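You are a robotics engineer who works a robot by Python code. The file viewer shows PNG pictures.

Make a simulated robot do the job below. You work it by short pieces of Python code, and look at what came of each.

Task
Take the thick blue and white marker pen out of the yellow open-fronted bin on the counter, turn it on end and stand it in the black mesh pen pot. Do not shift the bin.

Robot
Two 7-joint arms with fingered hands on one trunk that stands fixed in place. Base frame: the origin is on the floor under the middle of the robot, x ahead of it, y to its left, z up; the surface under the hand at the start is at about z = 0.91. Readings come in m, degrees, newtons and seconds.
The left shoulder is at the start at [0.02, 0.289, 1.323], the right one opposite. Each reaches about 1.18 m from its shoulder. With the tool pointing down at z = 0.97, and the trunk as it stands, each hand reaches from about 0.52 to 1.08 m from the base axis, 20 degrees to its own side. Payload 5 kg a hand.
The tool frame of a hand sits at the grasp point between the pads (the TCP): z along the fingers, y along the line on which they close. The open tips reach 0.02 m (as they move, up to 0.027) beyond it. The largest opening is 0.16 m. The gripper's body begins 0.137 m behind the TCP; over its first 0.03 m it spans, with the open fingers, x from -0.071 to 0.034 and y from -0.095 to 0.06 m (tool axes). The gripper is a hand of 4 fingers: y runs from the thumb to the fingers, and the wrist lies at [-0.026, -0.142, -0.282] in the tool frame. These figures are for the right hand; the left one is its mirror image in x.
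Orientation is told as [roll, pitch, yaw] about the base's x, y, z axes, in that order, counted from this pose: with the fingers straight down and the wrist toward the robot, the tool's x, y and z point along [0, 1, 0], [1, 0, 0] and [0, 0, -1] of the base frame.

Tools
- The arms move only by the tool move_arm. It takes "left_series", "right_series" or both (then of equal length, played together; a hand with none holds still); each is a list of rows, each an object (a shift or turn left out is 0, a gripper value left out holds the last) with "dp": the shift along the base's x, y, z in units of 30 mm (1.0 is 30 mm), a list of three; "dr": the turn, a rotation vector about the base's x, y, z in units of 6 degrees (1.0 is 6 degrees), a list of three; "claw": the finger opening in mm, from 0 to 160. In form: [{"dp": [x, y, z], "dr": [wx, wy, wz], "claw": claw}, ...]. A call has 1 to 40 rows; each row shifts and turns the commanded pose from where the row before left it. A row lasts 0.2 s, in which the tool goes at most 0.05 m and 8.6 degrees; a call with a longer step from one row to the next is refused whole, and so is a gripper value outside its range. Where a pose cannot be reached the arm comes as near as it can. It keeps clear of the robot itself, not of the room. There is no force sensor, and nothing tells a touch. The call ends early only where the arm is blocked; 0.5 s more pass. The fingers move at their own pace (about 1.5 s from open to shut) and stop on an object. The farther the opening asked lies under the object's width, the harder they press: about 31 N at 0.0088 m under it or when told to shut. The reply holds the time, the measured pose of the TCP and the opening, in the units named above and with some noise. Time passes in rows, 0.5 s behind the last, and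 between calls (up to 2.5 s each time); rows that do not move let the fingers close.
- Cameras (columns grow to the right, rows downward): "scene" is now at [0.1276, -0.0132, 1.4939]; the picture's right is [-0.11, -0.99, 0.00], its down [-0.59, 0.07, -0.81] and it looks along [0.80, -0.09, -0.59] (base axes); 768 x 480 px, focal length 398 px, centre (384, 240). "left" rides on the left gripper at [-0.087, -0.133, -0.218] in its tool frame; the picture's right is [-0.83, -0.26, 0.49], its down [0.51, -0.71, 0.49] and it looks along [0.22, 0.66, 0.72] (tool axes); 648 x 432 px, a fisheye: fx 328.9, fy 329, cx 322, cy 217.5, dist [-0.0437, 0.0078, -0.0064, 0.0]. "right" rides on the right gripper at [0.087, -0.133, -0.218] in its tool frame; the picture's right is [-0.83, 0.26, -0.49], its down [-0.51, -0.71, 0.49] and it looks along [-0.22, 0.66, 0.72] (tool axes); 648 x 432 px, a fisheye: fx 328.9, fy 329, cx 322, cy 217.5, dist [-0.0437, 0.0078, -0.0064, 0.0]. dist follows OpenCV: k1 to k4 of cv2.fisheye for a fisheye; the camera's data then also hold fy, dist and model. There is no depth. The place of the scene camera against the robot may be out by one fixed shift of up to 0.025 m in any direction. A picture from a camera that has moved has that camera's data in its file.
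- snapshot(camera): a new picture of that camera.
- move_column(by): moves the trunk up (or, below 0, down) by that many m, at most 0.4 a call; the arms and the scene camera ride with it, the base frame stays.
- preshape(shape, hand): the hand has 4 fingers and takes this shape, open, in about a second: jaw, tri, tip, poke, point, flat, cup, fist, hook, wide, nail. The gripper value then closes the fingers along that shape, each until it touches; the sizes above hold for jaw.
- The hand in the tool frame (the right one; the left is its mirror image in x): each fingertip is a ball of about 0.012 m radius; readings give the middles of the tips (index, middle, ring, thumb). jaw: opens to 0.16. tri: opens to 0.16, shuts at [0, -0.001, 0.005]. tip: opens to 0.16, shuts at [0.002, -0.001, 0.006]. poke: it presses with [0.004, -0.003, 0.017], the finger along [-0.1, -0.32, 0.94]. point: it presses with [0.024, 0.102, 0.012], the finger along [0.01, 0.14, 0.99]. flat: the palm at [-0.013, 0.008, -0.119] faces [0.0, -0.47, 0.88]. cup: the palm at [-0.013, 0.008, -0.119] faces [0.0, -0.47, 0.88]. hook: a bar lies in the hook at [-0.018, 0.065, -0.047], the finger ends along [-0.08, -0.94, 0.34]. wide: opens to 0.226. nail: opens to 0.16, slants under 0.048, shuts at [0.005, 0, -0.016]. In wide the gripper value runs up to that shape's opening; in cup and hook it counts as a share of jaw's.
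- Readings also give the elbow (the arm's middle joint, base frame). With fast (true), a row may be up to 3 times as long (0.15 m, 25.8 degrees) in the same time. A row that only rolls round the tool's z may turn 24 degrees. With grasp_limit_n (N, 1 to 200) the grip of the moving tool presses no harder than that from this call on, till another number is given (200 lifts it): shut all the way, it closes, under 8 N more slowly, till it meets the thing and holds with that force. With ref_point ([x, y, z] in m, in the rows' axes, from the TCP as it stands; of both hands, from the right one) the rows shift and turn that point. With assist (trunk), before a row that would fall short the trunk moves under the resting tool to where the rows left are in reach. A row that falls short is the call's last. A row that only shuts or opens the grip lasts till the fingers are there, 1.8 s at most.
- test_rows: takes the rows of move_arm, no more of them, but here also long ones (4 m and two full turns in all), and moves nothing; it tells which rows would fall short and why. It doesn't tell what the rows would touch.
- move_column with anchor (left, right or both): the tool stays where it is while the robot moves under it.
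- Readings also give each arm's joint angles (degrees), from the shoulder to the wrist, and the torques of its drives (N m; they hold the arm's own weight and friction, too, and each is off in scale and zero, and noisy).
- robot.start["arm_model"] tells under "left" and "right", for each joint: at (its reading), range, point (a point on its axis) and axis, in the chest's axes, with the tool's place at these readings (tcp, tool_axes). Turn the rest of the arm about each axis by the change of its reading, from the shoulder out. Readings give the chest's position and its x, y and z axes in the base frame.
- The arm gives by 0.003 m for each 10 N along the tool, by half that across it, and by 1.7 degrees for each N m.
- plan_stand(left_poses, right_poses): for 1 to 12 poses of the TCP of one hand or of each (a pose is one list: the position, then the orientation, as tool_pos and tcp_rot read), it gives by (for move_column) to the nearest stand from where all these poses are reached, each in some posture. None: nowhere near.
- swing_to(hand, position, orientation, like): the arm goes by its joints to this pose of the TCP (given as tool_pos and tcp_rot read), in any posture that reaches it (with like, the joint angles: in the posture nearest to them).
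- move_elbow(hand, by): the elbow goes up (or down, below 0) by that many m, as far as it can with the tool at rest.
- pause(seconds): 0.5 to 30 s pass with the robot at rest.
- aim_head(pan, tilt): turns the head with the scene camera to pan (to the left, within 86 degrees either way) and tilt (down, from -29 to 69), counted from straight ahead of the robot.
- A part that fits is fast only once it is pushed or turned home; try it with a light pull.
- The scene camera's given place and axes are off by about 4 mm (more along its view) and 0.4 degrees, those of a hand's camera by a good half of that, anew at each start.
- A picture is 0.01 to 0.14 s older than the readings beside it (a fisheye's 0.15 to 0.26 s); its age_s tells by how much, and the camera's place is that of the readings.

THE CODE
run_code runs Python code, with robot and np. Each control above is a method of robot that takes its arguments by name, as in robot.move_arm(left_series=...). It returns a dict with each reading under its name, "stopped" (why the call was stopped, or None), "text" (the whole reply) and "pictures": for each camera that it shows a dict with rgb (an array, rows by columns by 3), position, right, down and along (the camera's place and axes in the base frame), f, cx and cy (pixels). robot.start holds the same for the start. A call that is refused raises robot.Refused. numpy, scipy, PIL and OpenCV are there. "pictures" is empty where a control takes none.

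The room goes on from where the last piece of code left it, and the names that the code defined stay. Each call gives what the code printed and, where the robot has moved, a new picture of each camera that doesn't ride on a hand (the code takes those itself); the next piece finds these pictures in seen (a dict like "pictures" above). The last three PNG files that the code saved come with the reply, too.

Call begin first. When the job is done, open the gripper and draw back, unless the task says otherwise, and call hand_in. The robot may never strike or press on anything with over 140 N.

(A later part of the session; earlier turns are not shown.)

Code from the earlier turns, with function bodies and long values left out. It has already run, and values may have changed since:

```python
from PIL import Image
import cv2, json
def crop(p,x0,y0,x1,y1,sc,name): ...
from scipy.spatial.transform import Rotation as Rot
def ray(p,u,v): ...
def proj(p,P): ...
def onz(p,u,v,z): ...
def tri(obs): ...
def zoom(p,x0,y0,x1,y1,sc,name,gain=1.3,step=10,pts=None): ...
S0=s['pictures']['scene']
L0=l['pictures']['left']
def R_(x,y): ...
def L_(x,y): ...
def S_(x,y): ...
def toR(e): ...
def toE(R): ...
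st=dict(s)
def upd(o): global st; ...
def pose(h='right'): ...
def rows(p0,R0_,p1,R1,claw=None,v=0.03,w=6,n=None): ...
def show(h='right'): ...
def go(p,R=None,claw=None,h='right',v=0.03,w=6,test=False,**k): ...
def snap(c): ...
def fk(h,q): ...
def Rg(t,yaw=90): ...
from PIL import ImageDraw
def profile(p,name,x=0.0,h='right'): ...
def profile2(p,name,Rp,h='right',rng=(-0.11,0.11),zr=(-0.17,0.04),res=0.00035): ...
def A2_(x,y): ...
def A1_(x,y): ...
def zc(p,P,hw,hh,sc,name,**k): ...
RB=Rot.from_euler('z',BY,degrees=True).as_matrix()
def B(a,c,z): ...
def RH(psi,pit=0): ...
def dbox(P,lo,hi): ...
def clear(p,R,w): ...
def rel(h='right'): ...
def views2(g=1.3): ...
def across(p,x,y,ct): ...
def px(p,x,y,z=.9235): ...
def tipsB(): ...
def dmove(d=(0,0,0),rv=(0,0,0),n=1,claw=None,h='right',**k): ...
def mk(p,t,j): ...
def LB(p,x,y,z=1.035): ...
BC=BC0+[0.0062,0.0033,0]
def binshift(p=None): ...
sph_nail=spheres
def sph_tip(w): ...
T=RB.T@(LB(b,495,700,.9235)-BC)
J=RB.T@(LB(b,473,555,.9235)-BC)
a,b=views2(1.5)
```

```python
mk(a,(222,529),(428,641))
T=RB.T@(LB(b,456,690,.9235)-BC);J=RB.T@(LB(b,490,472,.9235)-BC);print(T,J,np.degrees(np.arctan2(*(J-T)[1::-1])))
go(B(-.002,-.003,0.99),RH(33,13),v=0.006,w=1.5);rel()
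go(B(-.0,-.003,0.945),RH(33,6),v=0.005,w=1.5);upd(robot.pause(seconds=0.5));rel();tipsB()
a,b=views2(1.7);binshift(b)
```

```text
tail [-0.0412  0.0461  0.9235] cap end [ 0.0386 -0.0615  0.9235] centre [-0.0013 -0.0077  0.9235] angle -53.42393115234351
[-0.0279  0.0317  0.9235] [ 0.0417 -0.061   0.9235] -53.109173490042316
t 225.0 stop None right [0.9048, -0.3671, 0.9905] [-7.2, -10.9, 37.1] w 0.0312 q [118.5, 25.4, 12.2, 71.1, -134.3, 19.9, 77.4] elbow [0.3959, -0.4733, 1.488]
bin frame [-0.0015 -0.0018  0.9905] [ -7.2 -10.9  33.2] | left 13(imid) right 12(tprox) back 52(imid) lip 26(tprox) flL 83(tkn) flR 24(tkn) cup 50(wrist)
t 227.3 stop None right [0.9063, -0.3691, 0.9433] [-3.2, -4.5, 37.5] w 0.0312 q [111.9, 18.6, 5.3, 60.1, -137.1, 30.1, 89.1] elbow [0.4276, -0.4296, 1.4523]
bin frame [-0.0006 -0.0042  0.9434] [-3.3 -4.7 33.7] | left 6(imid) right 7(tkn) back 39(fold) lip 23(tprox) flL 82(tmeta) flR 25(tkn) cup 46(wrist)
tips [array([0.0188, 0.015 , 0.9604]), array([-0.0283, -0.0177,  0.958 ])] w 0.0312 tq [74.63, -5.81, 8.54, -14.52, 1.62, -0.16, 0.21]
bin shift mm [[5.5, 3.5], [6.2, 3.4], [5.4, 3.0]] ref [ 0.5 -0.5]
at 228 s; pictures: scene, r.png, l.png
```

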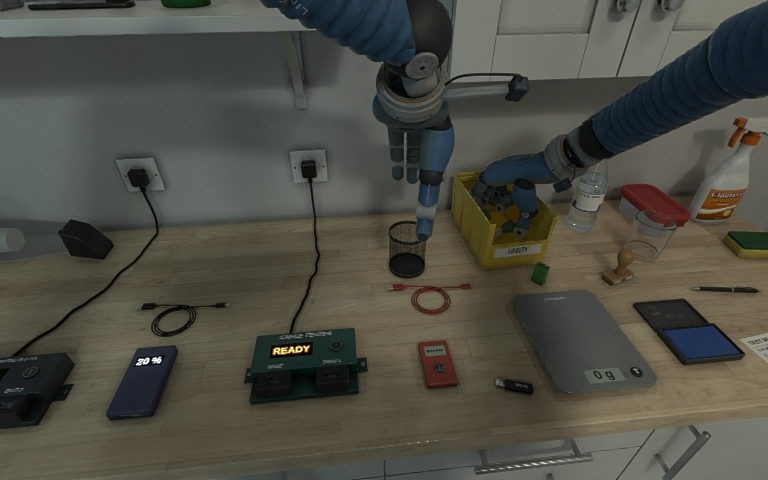

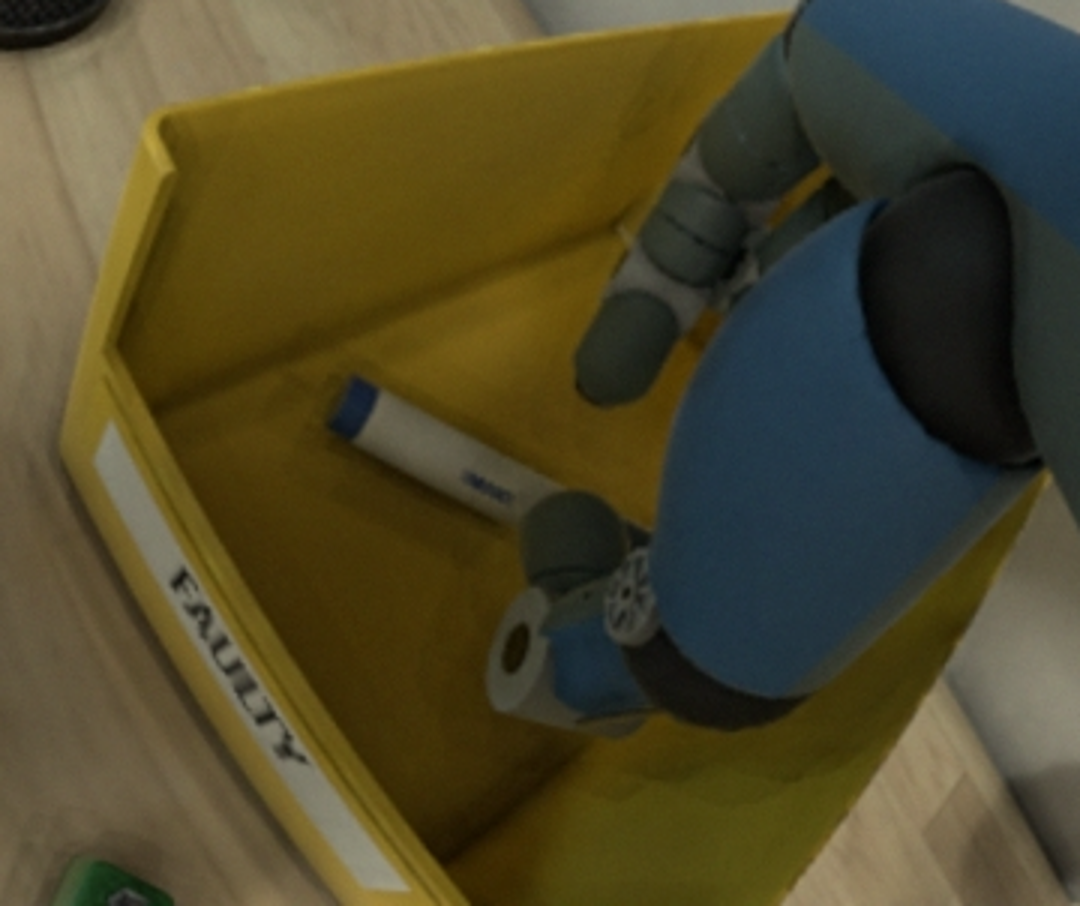

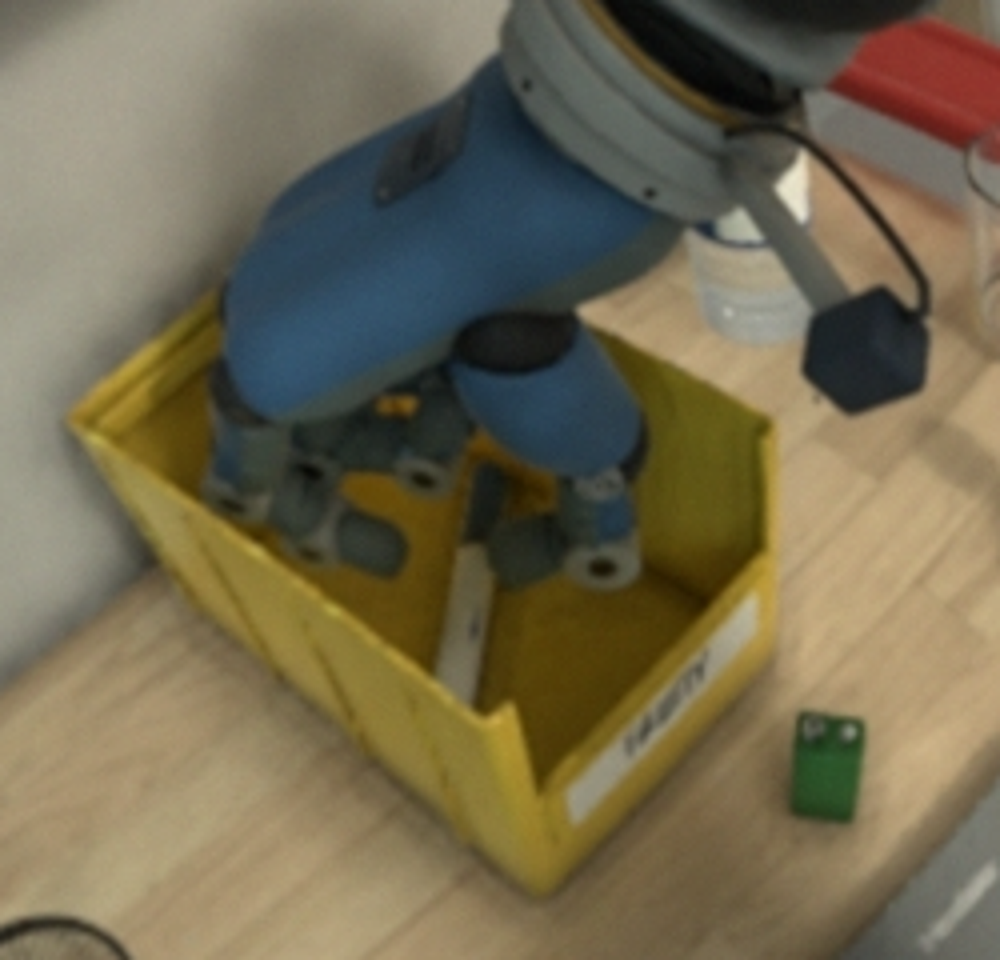

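```python
mk(a,(342,403),(540,507))
go(B(-.0005,-.0035,0.924),RH(34,3),v=0.004,w=1.0);upd(robot.pause(seconds=0.5));rel();tipsB()
go(B(-.0005,-.0035,0.918),RH(34,3),v=0.002,w=1.0);upd(robot.pause(seconds=0.7));rel();tipsB()
for i in range(4):
    dmove((0,0,-0.0015));upd(robot.pause(seconds=0.7));print(st['right_tool_pos'],st['right_tcp_rot']);tipsB()
    if st['right_joint torques'][0]<72: break
a,b=views2(1.7);binshift(b)
```

```text
tail [-0.0409  0.0465  0.9235] cap end [ 0.0383 -0.0616  0.9235] centre [-0.0013 -0.0075  0.9235] angle -53.76550686768059
t 229.4 stop None right [0.9054, -0.3683, 0.9243] [-1.8, -2.6, 37.6] w 0.0312 q [109.0, 16.6, 3.0, 55.9, -137.1, 33.4, 92.5] elbow [0.4339, -0.4157, 1.4331]
bin frame [-0.0008 -0.0031  0.9242] [-1.9 -2.6 33.7] | left 5(imid) right 8(tkn) back 35(fold) lip 25(tprox) flL 81(tmeta) flR 28(tkn) cup 53(wrist)
tips [array([0.0193, 0.0161, 0.9403]), array([-0.0278, -0.0167,  0.94  ])] w 0.0312 tq [76.4, -4.77, 6.64, -14.51, 1.7, -0.21, 0.15]
t 231.0 stop None right [0.9071, -0.3698, 0.9192] [-1.7, -2.5, 38.2] w 0.0312 q [107.9, 16.6, 2.9, 54.4, -137.1, 34.4, 92.2] elbow [0.4416, -0.4191, 1.4234]
bin frame [ 0.0004 -0.0045  0.9187] [-1.8 -2.5 34.3] | left 6(imid) right 6(tkn) back 33(fold) lip 26(tprox) flL 83(tmeta) flR 29(tkn) cup 57(wrist)
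tips [array([0.0204, 0.0149, 0.9348]), array([-0.0265, -0.0184,  0.9346])] w 0.0312 tq [76.83, -4.48, 6.48, -15.11, 1.75, -0.06, 0.18]
[0.9064, -0.3696, 0.9172] [-1.8, -2.5, 38.2]
tips [array([0.0199, 0.015 , 0.9333]), array([-0.027 , -0.0183,  0.9331])] w 0.0312 tq [76.27, -4.33, 6.47, -14.85, 1.7, -0.08, 0.21]
[0.9064, -0.3698, 0.9148] [-1.8, -2.6, 38.2]
tips [array([0.0198, 0.0148, 0.9309]), array([-0.027 , -0.0185,  0.9306])] w 0.0312 tq [76.22, -4.74, 6.43, -14.71, 1.72, -0.14, 0.2]
[0.9066, -0.3698, 0.9144] [-1.8, -2.6, 38.2]
tips [array([0.02  , 0.0148, 0.9305]), array([-0.0268, -0.0185,  0.9302])] w 0.0312 tq [76.33, -4.13, 6.38, -14.9, 1.73, -0.07, 0.21]
[0.9079, -0.37, 0.9128] [-1.8, -2.6, 38.2]
tips [array([0.0213, 0.0145, 0.9289]), array([-0.0255, -0.0188,  0.9286])] w 0.0312 tq [76.99, -4.98, 6.37, -14.49, 1.72, -0.04, 0.16]
bin shift mm [[5.6, 3.4], [6.0, 2.0], [5.5, 3.1]] ref [ 0.5 -0.7]
at 237 s; pictures: scene, r.png, l.png
```

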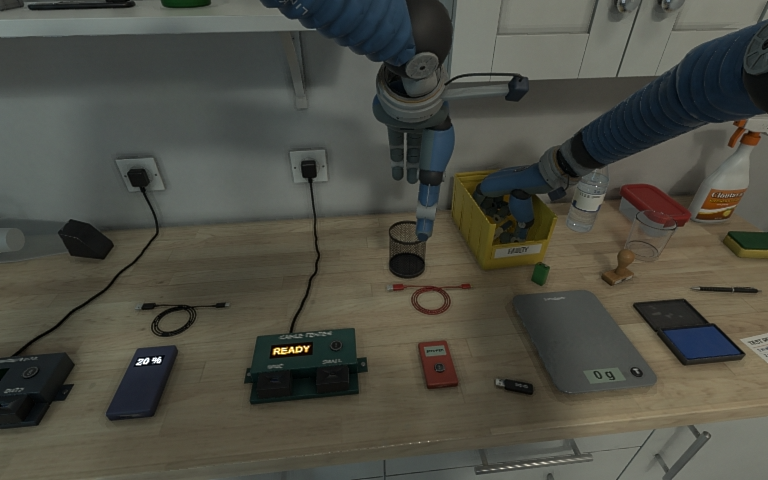

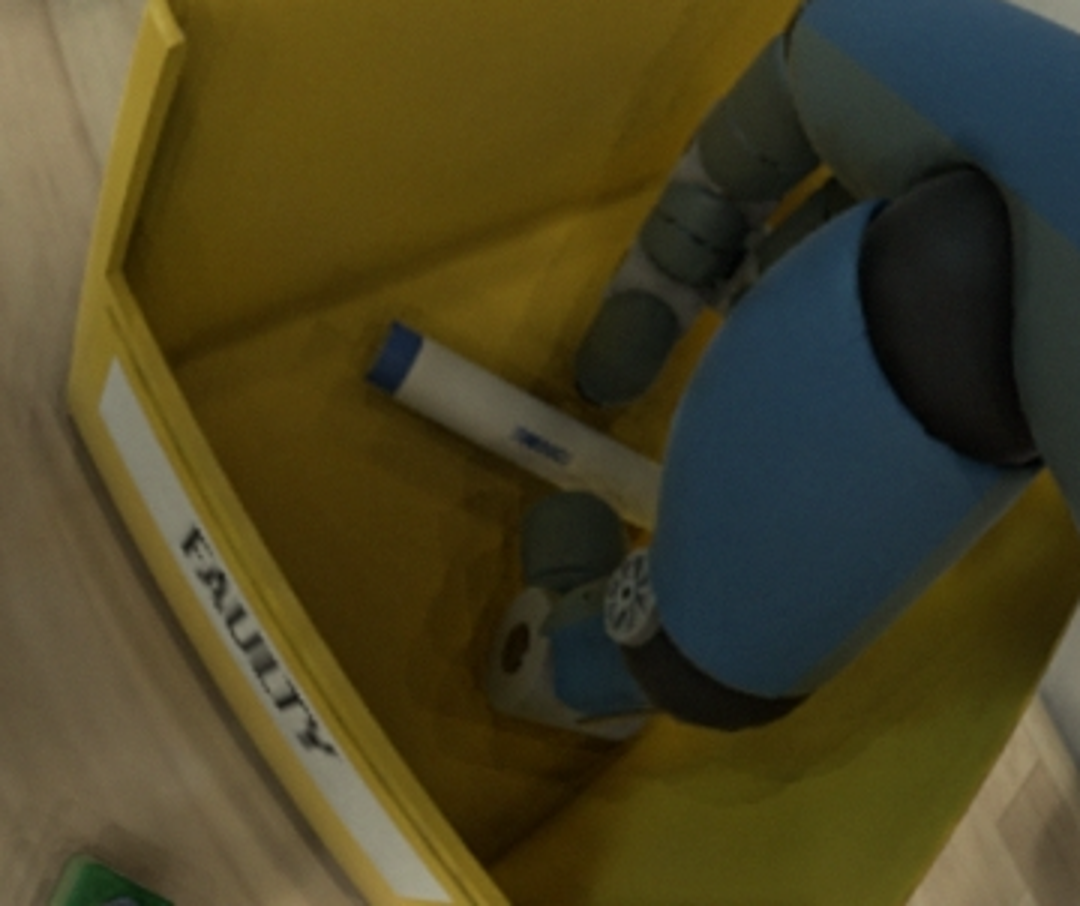

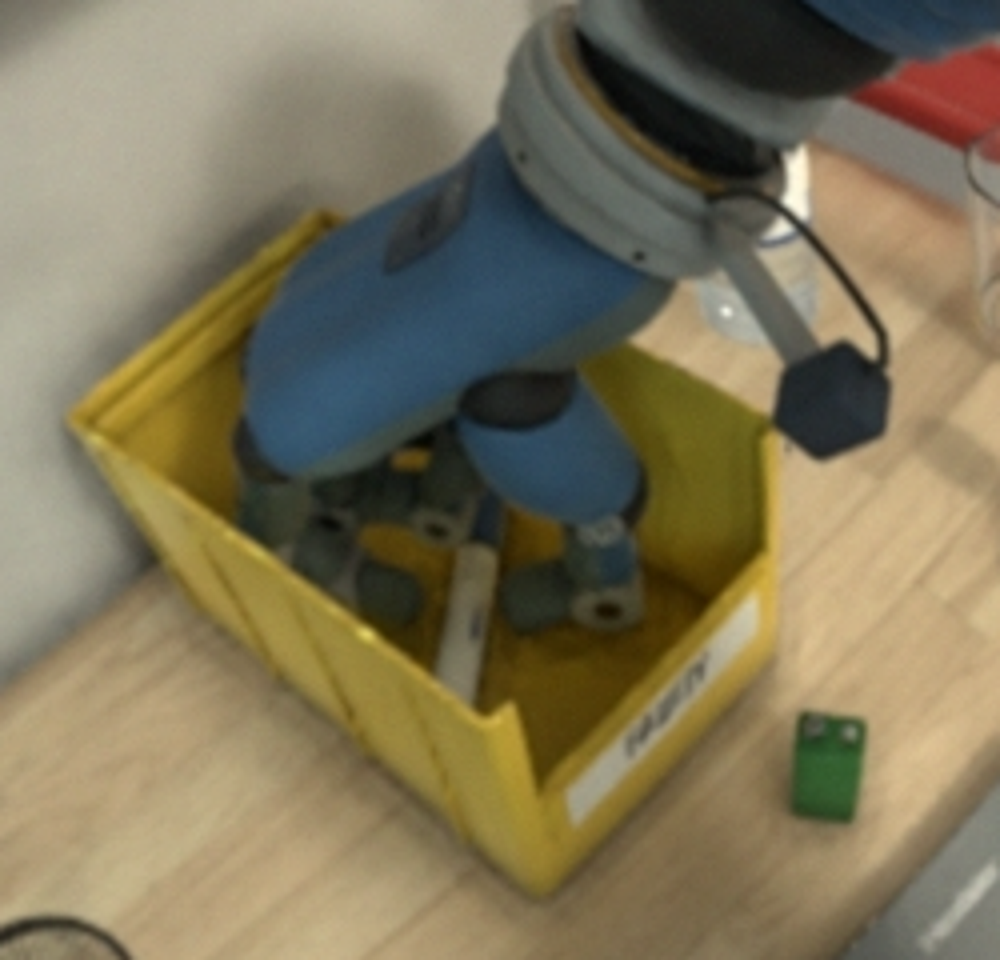

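```python
for i in range(4):
    dmove((-0.0003,0.0002,-0.0012));upd(robot.pause(seconds=0.7));print(st['right_tool_pos'],st['right_tcp_rot']);tipsB()
    if st['right_joint torques'][0]<74.2: break
binshift()
```

```text
[0.9065, -0.37, 0.912] [-1.8, -2.6, 38.2]
tips [array([0.0199, 0.0146, 0.9281]), array([-0.027 , -0.0184,  0.9288])] w 0.0316 tq [74.95, -4.44, 6.64, -13.89, 1.67, -0.19, 0.13]
[0.9063, -0.3687, 0.9111] [-1.6, -2.5, 38.2]
tips [array([0.0199, 0.0159, 0.9272]), array([-0.0267, -0.0177,  0.9275])] w 0.0316 tq [72.72, -5.39, 5.81, -13.73, 1.57, 0.11, 0.18]
bin shift mm [[5.8, 3.4], [5.7, 1.7], [5.1, 3.3]] ref [ 0.6 -0.8]
at 240 s; pictures: scene
```

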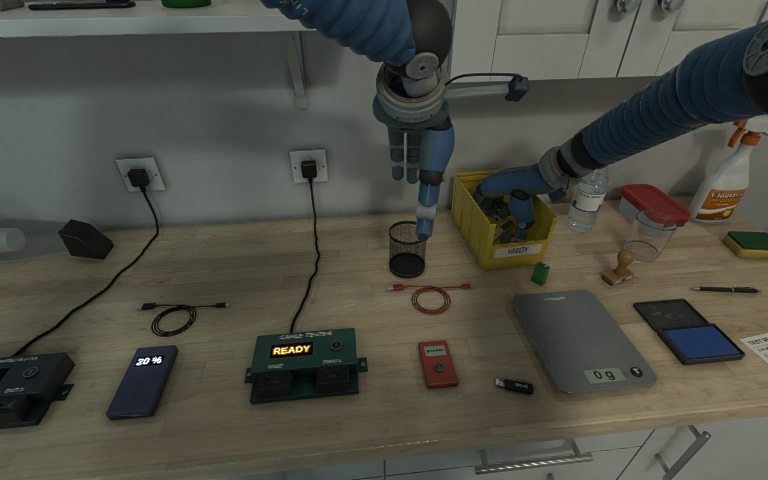

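```python
upd(robot.move_arm(right_series=[{'claw':0}],grasp_limit_n=5));print(st['right_tool_pos']);tipsB()
upd(robot.pause(seconds=0.8));print(st['right_fingertips']);tipsB();binshift()
dmove((0,0.001,0.018),n=3);rel();tipsB()
for i in range(3):
    upd(robot.pause(seconds=1.2));print(st['right_fingertips'][::3],st['right_grip_width'])
a,b=views2(1.7);binshift(b)
```

```text
[0.9058, -0.3687, 0.911]
tips [array([0.0118, 0.0126, 0.9272]), array([-0.0225, -0.0148,  0.9282])] w 0.0198 tq [73.88, -3.71, 5.79, -13.51, 1.46, -0.11, 0.08]
[[0.0062, 0.0159, -0.0152], [-0.0143, -0.0072, -0.0787], [-0.0446, -0.0113, -0.0916], [0.0028, -0.0212, -0.0185]]
tips [array([0.0085, 0.0103, 0.9262]), array([-0.0204, -0.0134,  0.928 ])] w 0.0131 tq [74.05, -3.72, 5.34, -13.51, 1.39, -0.22, 0.09]
bin shift mm [[5.8, 3.4], [5.5, 2.3], [5.4, 3.2]] ref [ 0.3 -1. ]
bin frame [-0.0001 -0.0026  0.9295] [-1.6 -2.5 34.3] | left 8(imid) right 10(tkn) back 35(fold) lip 33(tprox) flL 83(tmeta) flR 33(tkn) cup 47(wrist)
tips [array([0.0101, 0.0124, 0.9452]), array([-0.0192, -0.0117,  0.9453])] w 0.0108 tq [76.15, -5.3, 5.89, -14.9, 1.69, -0.07, 0.2]
[[0.0062, 0.0175, -0.0151], [0.0028, -0.0202, -0.0168]] 0.0108
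[[0.0062, 0.0175, -0.0151], [0.0028, -0.0202, -0.0168]] 0.0108
[[0.0062, 0.0175, -0.0151], [0.0028, -0.0202, -0.0168]] 0.0108
bin shift mm [[5.7, 3.1], [5.9, 3.2], [5.3, 3.1]] ref [ 0.5 -0.5]
at 246 s; pictures: scene, r.png, l.png
```

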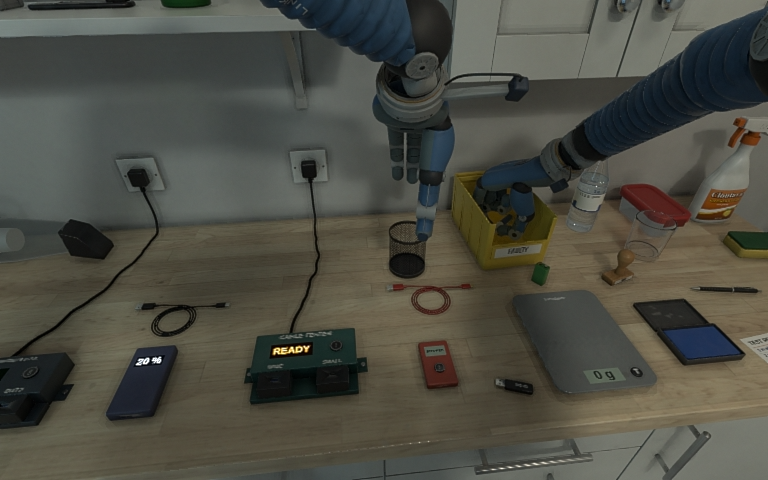

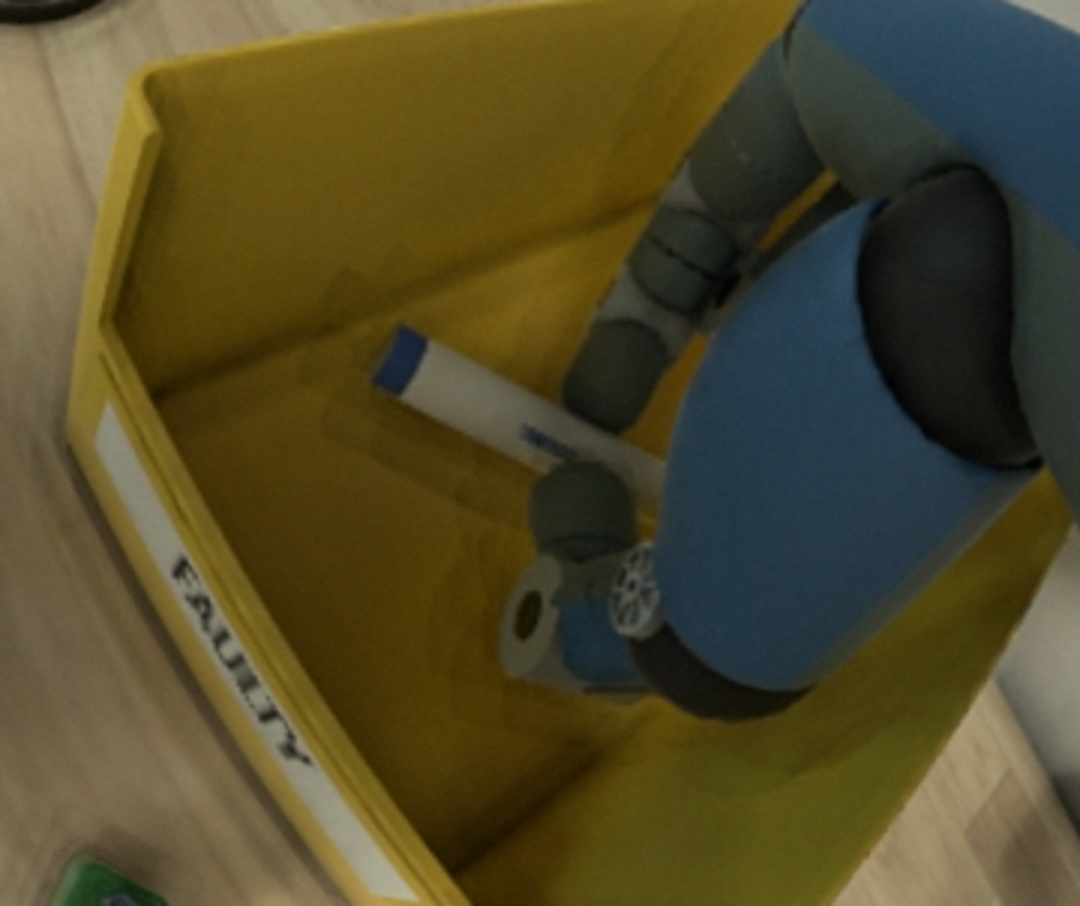

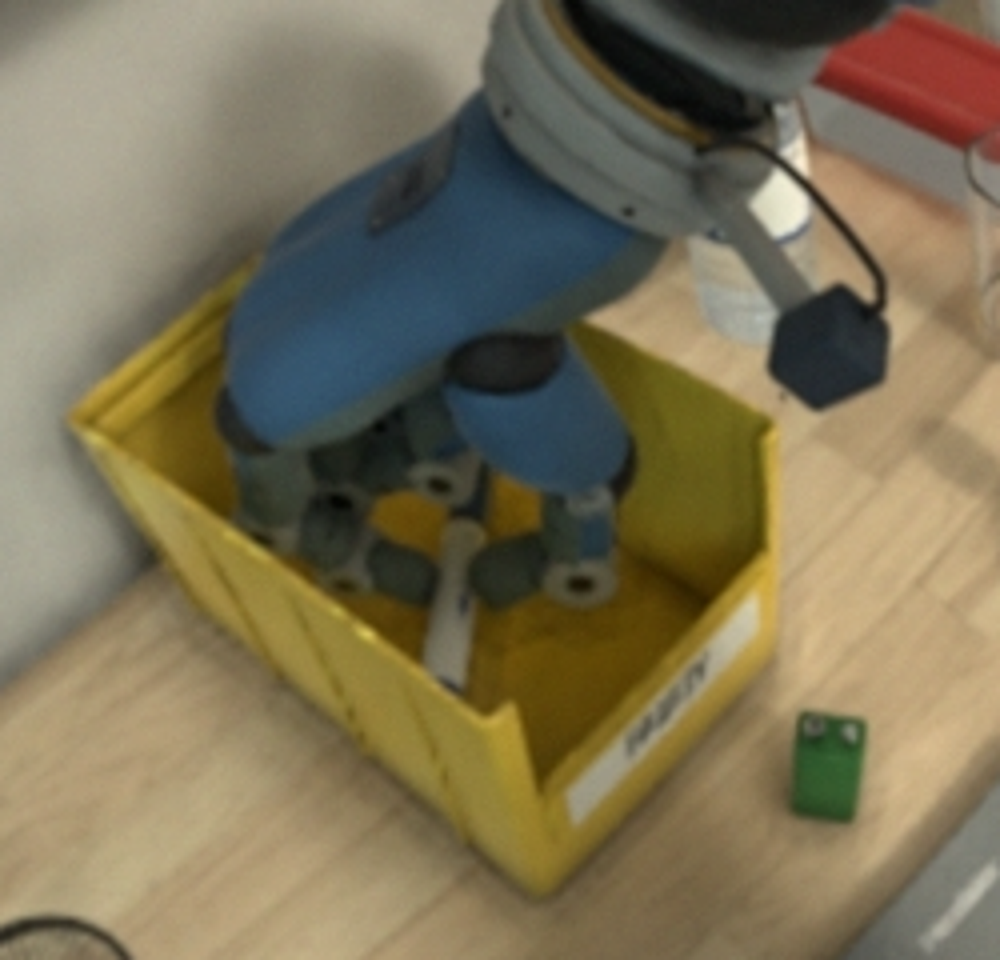

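```python
go(B(0,-.001,0.96),RH(34,8),v=0.005,w=1.2);rel()
go(B(-.002,-.0005,1.0),RH(34,14),v=0.006,w=1.2);rel()
go(B(-.012,0,1.045),RH(34,19),v=0.007,w=1.5);rel()
go(B(-.035,0,1.075),RH(34,21),v=0.008,w=1.5);rel();tipsB()
a,b=views2(1.5);binshift(b)
```

```text
t 247.9 stop None right [0.9065, -0.3668, 0.959] [-4.5, -6.5, 38.1] w 0.0108 q [114.0, 19.8, 6.5, 63.2, -135.1, 27.8, 84.8] elbow [0.4191, -0.4371, 1.4662]
bin frame [ 0.0002 -0.0016  0.959 ] [-4.5 -6.5 34.2] | left 7(imid) right 12(tkn) back 41(fold) lip 32(tprox) flL 81(tmeta) flR 28(tkn) cup 43(wrist)
t 249.8 stop None right [0.9042, -0.3668, 1.0003] [-7.8, -11.8, 38.7] w 0.0108 q [119.4, 26.1, 12.7, 71.7, -134.4, 20.4, 75.7] elbow [0.3898, -0.4789, 1.4934]
bin frame [-0.0021 -0.0015  1.0003] [ -7.8 -11.8  34.8] | left 19(imid) right 16(tprox) back 61(fold) lip 39(tprox) flL 85(tkn) flR 31(tkn) cup 48(wrist)
t 251.6 stop None right [0.8944, -0.3647, 1.0457] [-10.7, -15.3, 39.3] w 0.0114 q [124.5, 31.8, 17.3, 79.2, -135.8, 13.9, 70.6] elbow [0.3572, -0.5138, 1.5155]
bin frame [-0.0117  0.0013  1.0457] [-10.7 -15.3  35.4] | left 40(imid) right 23(tprox) back 88(imid) lip 64(tprox) flL 80(tprox) flR 34(tprox) cup 42(wrist)
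t 253.2 stop None right [0.8718, -0.3672, 1.0746] [-12.4, -17.3, 40.1] w 0.0114 q [129.2, 36.7, 18.9, 86.1, -135.7, 10.2, 65.8] elbow [0.3253, -0.5454, 1.5297]
bin frame [-0.0345  0.0003  1.0746] [-12.4 -17.3  36.2] | left 65(imid) right 39(tprox) back 123(imid) lip 82(tprox) flL 82(tprox) flR 36(tprox) cup 39(palm)
tips [array([-0.0297,  0.0154,  1.0926]), array([-0.0576, -0.0078,  1.0848])] w 0.0114 tq [64.74, -13.07, 21.63, -10.83, 0.86, 1.17, 0.29]
bin shift mm [[6.6, 3.7], [7.2, 3.7], [6.6, 3.0]] ref [-0.4 -0.5]
at 253 s; pictures: scene, r.png, l.png
```

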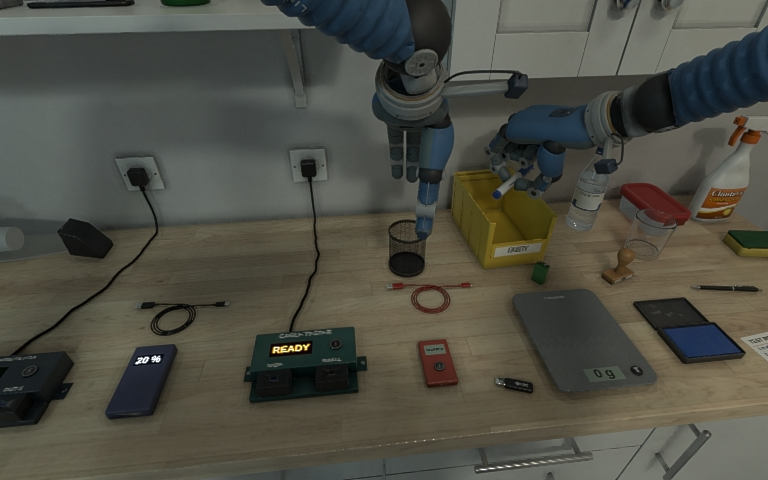

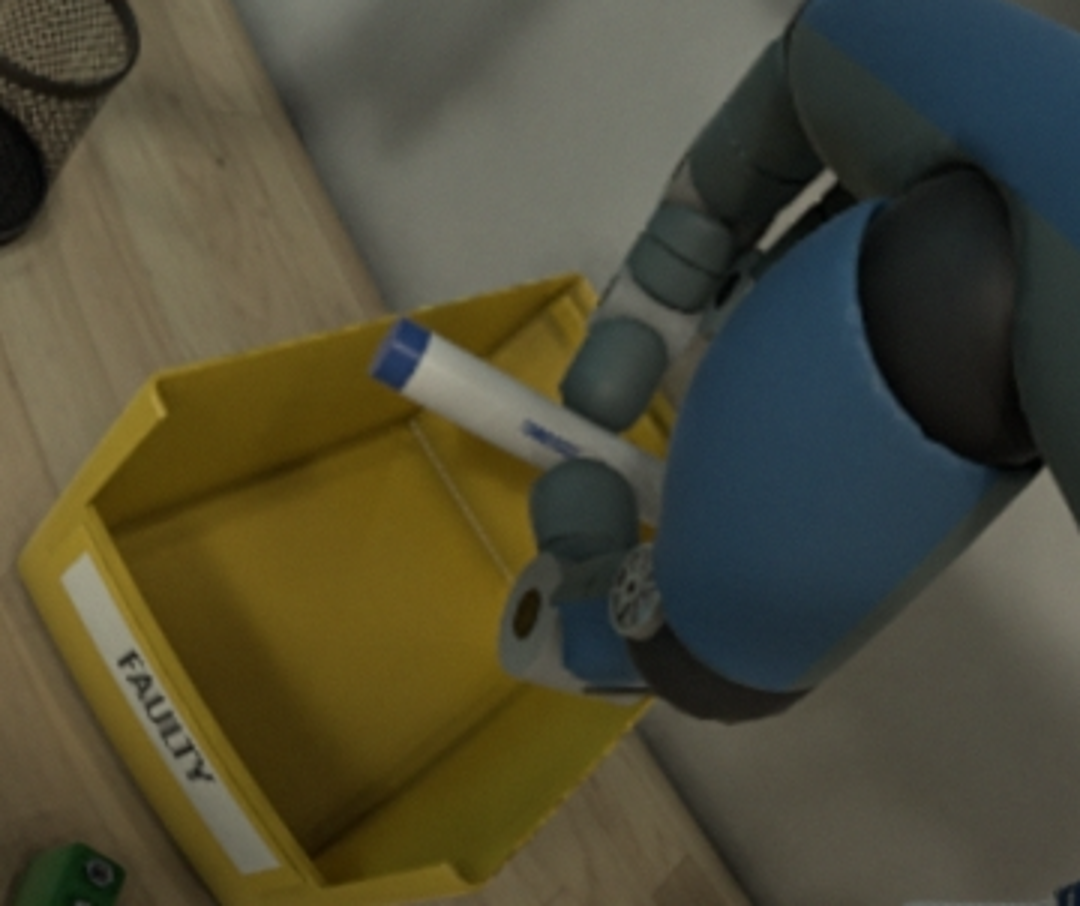

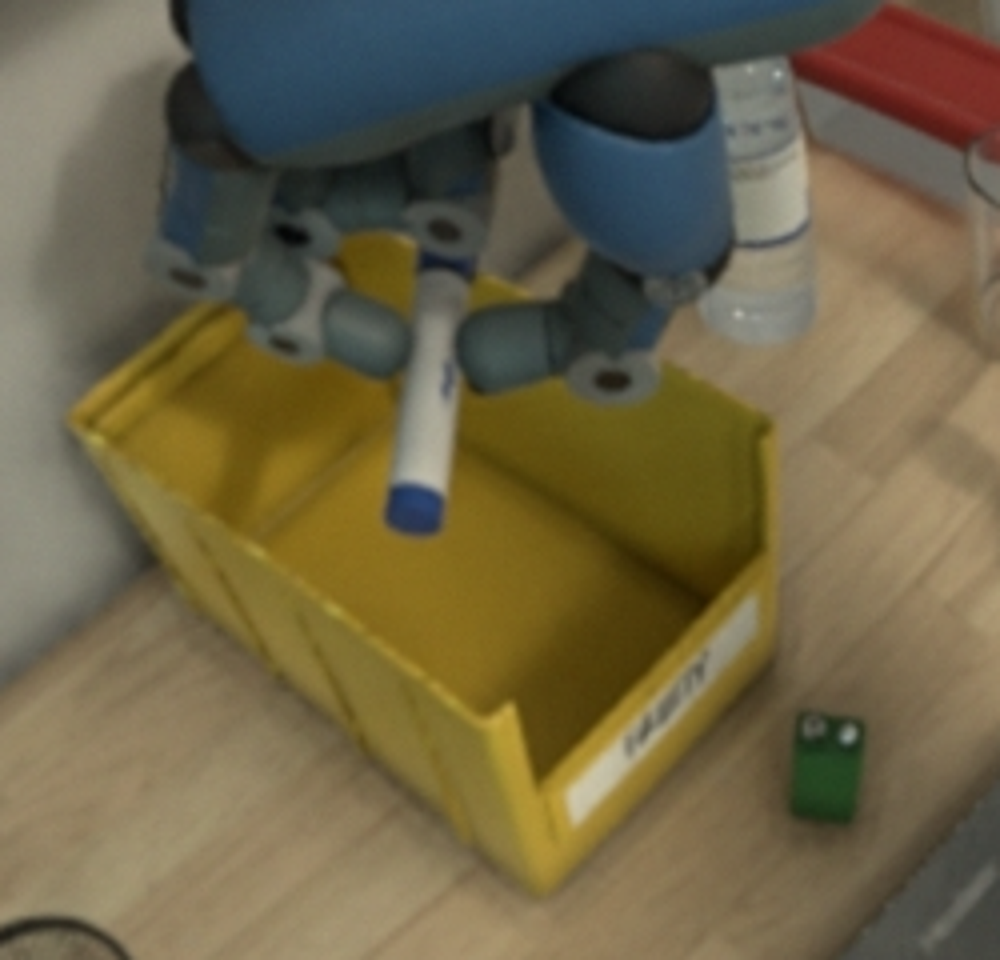

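```python
def ortho(p,name,z=.912,xr=(0.40,1.06),yr=(0.5,-0.55),res=0.001,off=(0,0,0)):
    xs=np.arange(xr[1],xr[0],-res);ys=np.arange(yr[0],yr[1],-res);Y,X=np.meshgrid(ys,xs)
    W=np.dstack([X,Y,np.full_like(X,z)])-p['position']-np.array(off)
    u=p['cx']+p['f']*(W@p['right'])/(W@p['along']); v=p['cy']+p['f']*(W@p['down'])/(W@p['along'])
    im=Image.fromarray(cv2.remap(np.clip(p['rgb']*1.4,0,255).astype(np.uint8),u.astype(np.float32),v.astype(np.float32),cv2.INTER_CUBIC));d=ImageDraw.Draw(im)
    for x in np.arange(0.4,1.05,0.1): Yp=(xr[1]-x)/res;d.line([(0,Yp),(2000,Yp)],fill=(255,255,255));d.text((2,Yp),'%.1f'%x,fill=(255,255,0))
    for y in np.arange(-0.5,0.5,0.1): Xp=(yr[0]-y)/res;d.line([(Xp,0),(Xp,2000)],fill=(255,255,255));d.text((Xp+2,2),'%.1f'%y,fill=(255,255,0))
    im.save(name)
ortho(S0,'a.png',off=(0,0.008,0))
def Rup(yaw,dn=0):
    z=np.array([np.cos(np.radians(yaw))*np.cos(np.radians(dn)),np.sin(np.radians(yaw))*np.cos(np.radians(dn)),-np.sin(np.radians(dn))])
    y=np.array([np.sin(np.radians(yaw)),-np.cos(np.radians(yaw)),0]);return np.array([np.cross(y,z),y,z]).T
p0,Ra=pose();pm=np.array([0.70,-0.36,1.13]);pm2=np.array([0.68,-0.15,1.15])
for yaw in(10,25,40):
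    rs=rows(p0,Ra,pm,Ra,n=2)+rows(pm,Ra,pm2,Rup(yaw,10),n=12)+rows(pm2,Rup(yaw,10),[.83,-.135,1.15],Rup(yaw,10),n=3)+rows(np.array([.83,-.135,1.15]),Rup(yaw,10),[.83,-.135,1.02],Rup(yaw,10),n=3)
    print(yaw,toE(Rup(yaw,10)),robot.test_rows(right_series=rs)['text'])
print('shelf',tri([(S0,359,28),(L0,372,14)]))
```

```text
10 [ 80.   0. -80.] every row is in reach
right fingertips at the last pose, as now bent (base frame): [[0.818, -0.155, 1.029], [0.739, -0.147, 1.022], [0.721, -0.146, 0.994], [0.808, -0.119, 1.027]]
25 [ 80.   0. -65.] every row is in reach
right fingertips at the last pose, as now bent (base frame): [[0.823, -0.157, 1.029], [0.745, -0.17, 1.022], [0.728, -0.174, 0.994], [0.805, -0.125, 1.027]]
40 [ 80.  -0. -50.] every row is in reach
right fingertips at the last pose, as now bent (base frame): [[0.829, -0.158, 1.029], [0.756, -0.191, 1.022], [0.741, -0.198, 0.994], [0.802, -0.132, 1.027]]
shelf (array([ 0.8048, -0.0486,  1.3946]), [0.0034, 0.0034])
at 253 s; pictures: scene, a.png
```

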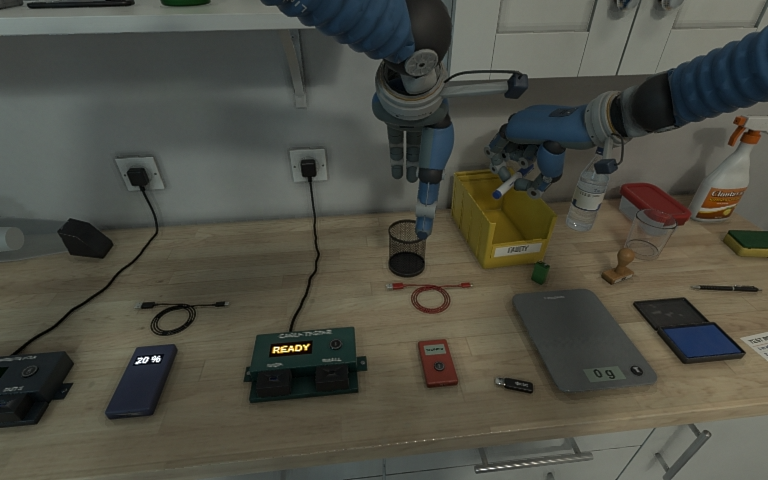

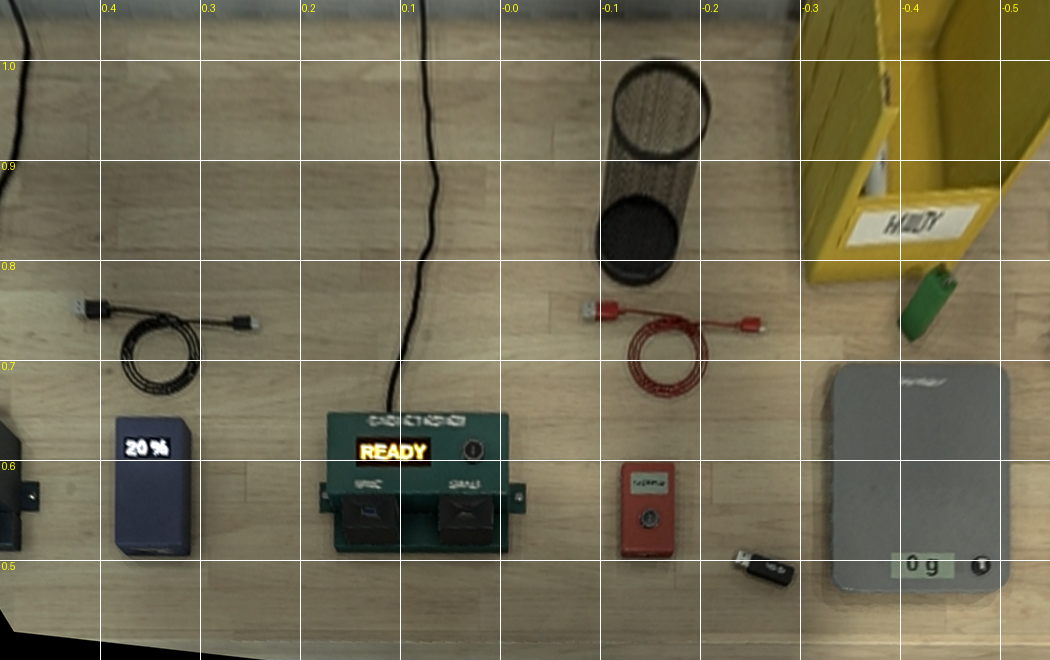

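```python
go([0.68,0.10,1.18],toR([0,0,-10]),h='left')
go([0.66,0.36,1.15],toR([0,0,-25]),h='left')
go(B(-.07,0,1.09),RH(34,21),v=0.01)
go(B(-.19,0,1.10),RH(34,18),v=0.015)
Rd=Rot.from_euler('z',-28,degrees=True).as_matrix()@RH(34,3);print(toE(Rd))
go([0.70,-0.16,1.08],Rd,v=0.018,w=3)
go([0.745,-0.005,1.03],Rd,v=0.018,w=3)
go([0.77,-0.006,0.95],Rd,v=0.012,w=3);upd(robot.pause(seconds=0.5));show();print(st['right_fingertips'][::3],st['right_joint torques'])
def full(g=1.4):
    a=snap('right');b=snap('left')
    Image.fromarray(np.clip(a['rgb']*g,0,255).astype(np.uint8)).resize((1080,720),Image.BICUBIC).save('r.png')
    Image.fromarray(np.clip(b['rgb']*g,0,255).astype(np.uint8)).resize((1080,720),Image.BICUBIC).save('l.png')
    return a,b
a,b=full()
```

```text
t 255.6 stop None left [0.6805, 0.0981, 1.1794] [-0.4, 0.0, -9.7] w 0.1594 q [143.4, 22.2, 41.1, 110.1, 93.0, 39.2, -108.1] elbow [0.2908, 0.4376, 1.6465]
t 258.7 stop None left [0.66, 0.3608, 1.1491] [0.4, 0.1, -25.1] w 0.1595 q [145.9, 57.9, 33.7, 110.8, 102.2, 40.6, -163.0] elbow [0.1868, 0.6588, 1.5166]
t 260.6 stop None right [0.836, -0.3689, 1.0902] [-12.3, -17.3, 40.2] w 0.0098 q [133.9, 39.7, 17.0, 92.2, -135.1, 8.5, 63.6] elbow [0.2969, -0.5679, 1.5416]
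t 263.0 stop None right [0.7156, -0.3786, 1.1007] [-10.0, -15.1, 38.9] w 0.0098 q [149.5, 45.7, 6.9, 110.4, -132.7, 3.5, 59.4] elbow [0.2086, -0.6029, 1.5782]
[-1.6786 -2.4868  9.9364]
t 266.9 stop None right [0.6998, -0.1599, 1.078] [-1.7, -1.8, 10.0] w 0.0098 q [140.1, 19.6, 27.8, 113.2, -109.0, -27.7, 89.5] elbow [0.3167, -0.4249, 1.6314]
t 269.6 stop None right [0.7456, -0.0057, 1.0319] [-1.7, -2.6, 9.8] w 0.0098 q [128.7, 3.6, 35.9, 98.7, -105.6, -32.1, 95.6] elbow [0.3898, -0.296, 1.5792]
t 271.8 stop None right [0.7688, -0.0051, 0.9476] [-1.7, -2.6, 9.9] w 0.0098 q [119.3, 2.1, 34.4, 93.1, -115.5, -31.7, 101.9] elbow [0.4248, -0.2889, 1.5169]
t 272.3 stop None right [0.7689, -0.0051, 0.9476] [-1.7, -2.7, 9.9] w 0.0098 q [119.2, 2.2, 34.4, 93.1, -115.6, -31.7, 102.1] elbow [0.4246, -0.2872, 1.5186]
[[0.007, 0.0164, -0.0152], [0.004, -0.0203, -0.0173]] [65.68, 6.14, 15.41, -10.55, -1.45, -0.87, 0.17]
at 272 s; pictures: scene, r.png, l.png
```

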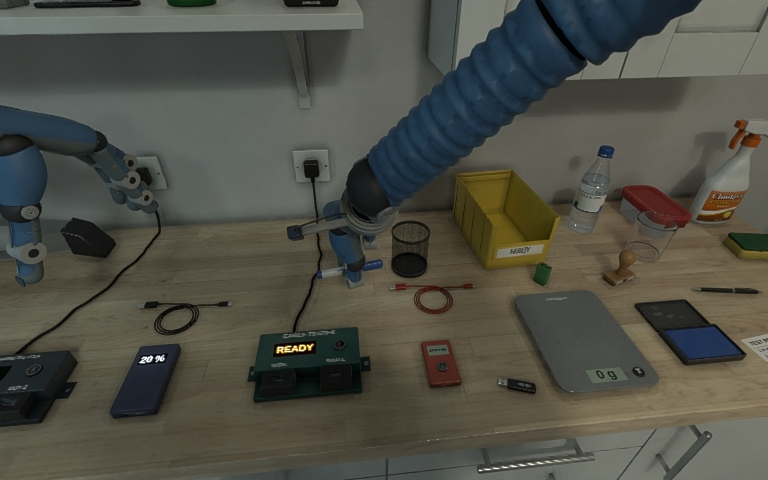

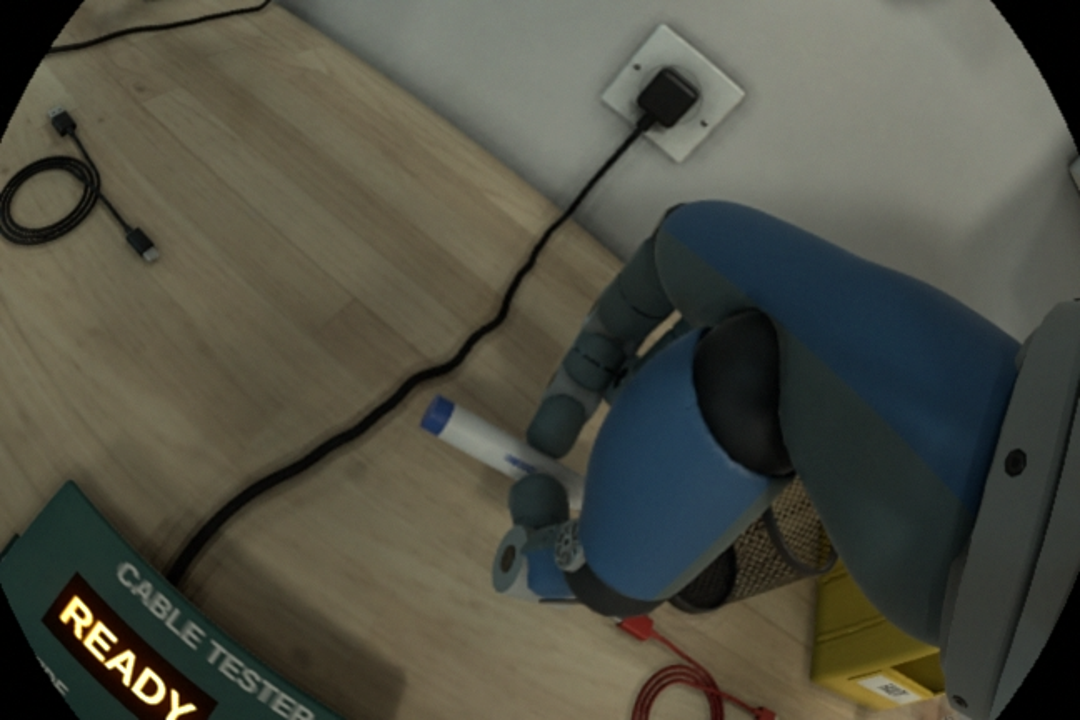

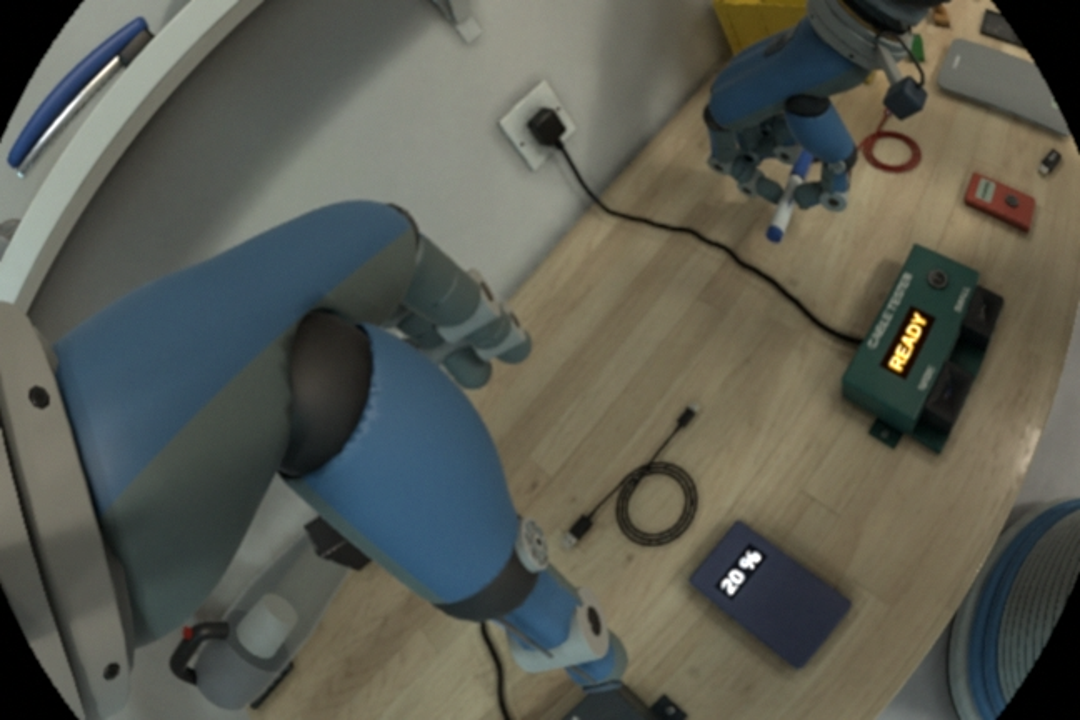

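```python
k=648/1080
Tl=tri([(a,432*k-.2,412*k-.2),(b,774*k-.2,235*k-.2)]);print('tail',Tl,pose()[1].T@(Tl[0]-pose()[0]))
Sx=snap('scene');zoom(Sx,290,230,440,310,7,'a.png')
print('cord',[onz(a,x*k,y*k,.914) for x,y in((420,378),(490,328),(350,435))])
go([0.77,-0.006,0.92],Rd,v=0.006);upd(robot.pause(seconds=0.6));print(st['right_tool_pos'],st['right_joint torques']);t0=st['right_joint torques'][0]
dmove((0,0,-0.006),n=3);upd(robot.pause(seconds=0.6));print(st['right_tool_pos'],st['right_joint torques'])
for i in range(7):
    dmove((0,0,-0.0015));upd(robot.pause(seconds=0.6));print(st['right_tool_pos'],st['right_joint torques'],st['right_fingertips'][::3])
    if st['right_joint torques'][0]<t0-2.5: break
```

```text
tail (array([0.7543, 0.0568, 0.9609]), [0.0016, 0.0016]) [ 0.0631 -0.0031 -0.0153]
cord [array([0.7986, 0.0723, 0.914 ]), array([0.8654, 0.0589, 0.914 ]), array([0.7424, 0.0812, 0.914 ])]
t 273.8 stop None right [0.7713, -0.0051, 0.9218] [-1.6, -2.7, 9.9] w 0.0097 q [116.3, 2.0, 34.1, 91.9, -119.3, -32.0, 104.5] elbow [0.4339, -0.2856, 1.4965]
[0.7714, -0.0051, 0.9218] [66.44, 5.38, 15.6, -9.88, -1.48, -1.09, 0.19]
[0.7719, -0.0063, 0.9152] [66.06, 5.62, 15.83, -9.62, -1.54, -1.18, 0.2]
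[0.7703, -0.006, 0.9139] [66.85, 4.49, 15.71, -10.02, -1.42, -1.06, 0.16] [[0.007, 0.0164, -0.0152], [0.0031, -0.0214, -0.0172]]
[0.7712, -0.0061, 0.9129] [66.79, 5.31, 15.82, -9.8, -1.54, -1.24, 0.21] [[0.007, 0.0164, -0.0152], [0.0031, -0.0214, -0.0172]]
[0.7705, -0.008, 0.9124] [66.74, 5.26, 15.89, -9.66, -1.54, -1.19, 0.2] [[0.007, 0.0164, -0.0152], [0.0031, -0.0214, -0.0172]]
[0.77, -0.0068, 0.9096] [66.92, 4.45, 15.67, -9.83, -1.41, -1.11, 0.16] [[0.0064, 0.0166, -0.0152], [0.0035, -0.0202, -0.0175]]
[0.77, -0.0064, 0.9076] [65.26, 4.83, 15.41, -9.52, -1.34, -1.09, 0.13] [[0.0064, 0.0166, -0.0152], [0.0037, -0.0202, -0.0175]]
[0.7704, -0.0062, 0.9072] [63.57, 4.63, 15.37, -9.17, -1.44, -0.88, 0.19] [[0.0064, 0.0166, -0.0152], [0.0037, -0.0202, -0.0175]]
at 284 s; pictures: scene, a.png
```

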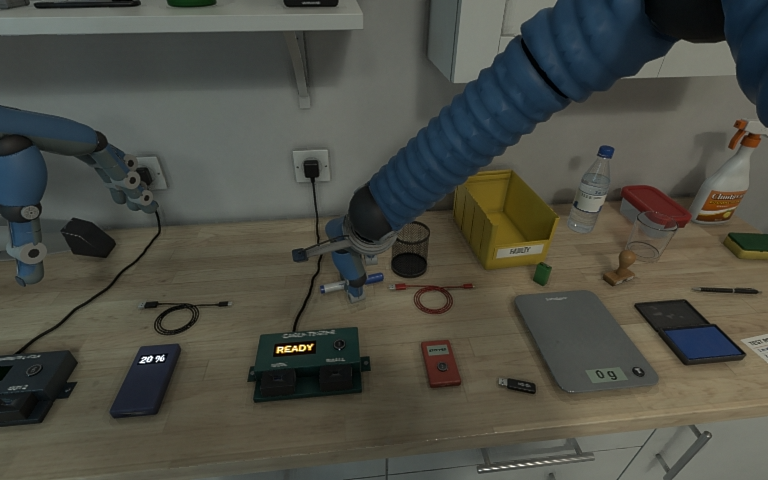

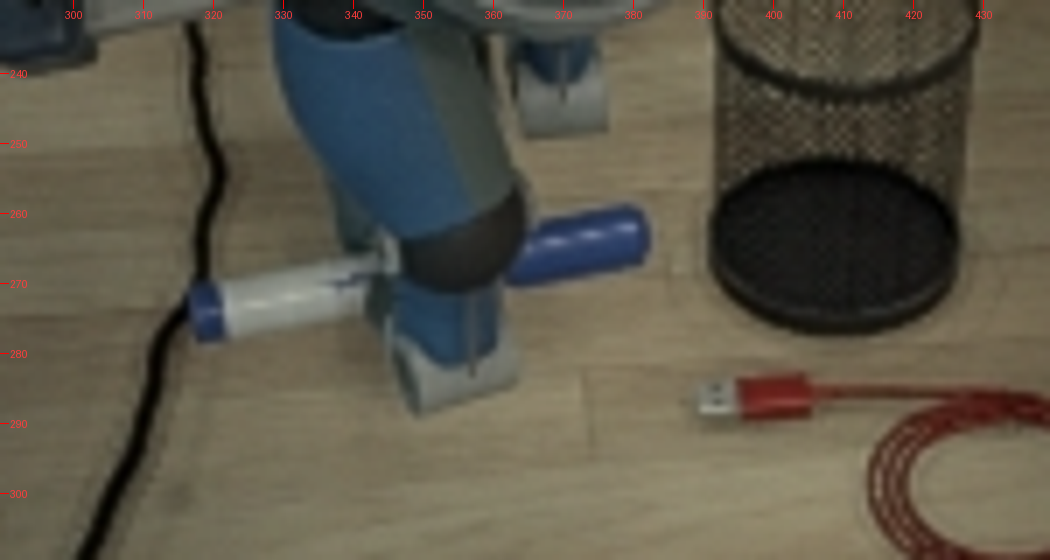

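```python
dmove((0,0,0.001))
upd(robot.move_arm(right_series=[{'claw':c} for c in(16,22,31)]));upd(robot.pause(seconds=0.8));print(st['right_grip_width'])
dmove((0,0,0.005),n=2)
ax=Rd[:,0].copy();ax[2]=0;ax/=np.linalg.norm(ax)
dmove(ax*0.032,n=7);upd(robot.pause(seconds=0.7));show();print(st['right_fingertips'][::3],st['right_joint torques'])
a=snap('right');zoom(a,210,170,420,370,5,'r.png',gain=1.5)
b=snap('left');zoom(b,400,50,560,200,6,'l.png',gain=1.4)
```

```text
0.0313
t 289.9 stop None right [0.7646, 0.0251, 0.9125] [-1.7, -2.8, 9.8] w 0.0313 q [115.0, -1.0, 35.2, 90.2, -118.3, -33.4, 105.4] elbow [0.4341, -0.2629, 1.4868]
[[0.0044, 0.0277, -0.0153], [0.0031, -0.0297, -0.0173]] [65.86, 6.37, 15.11, -9.96, -1.53, -1.2, 0.19]
at 290 s; pictures: scene, r.png, l.png
```

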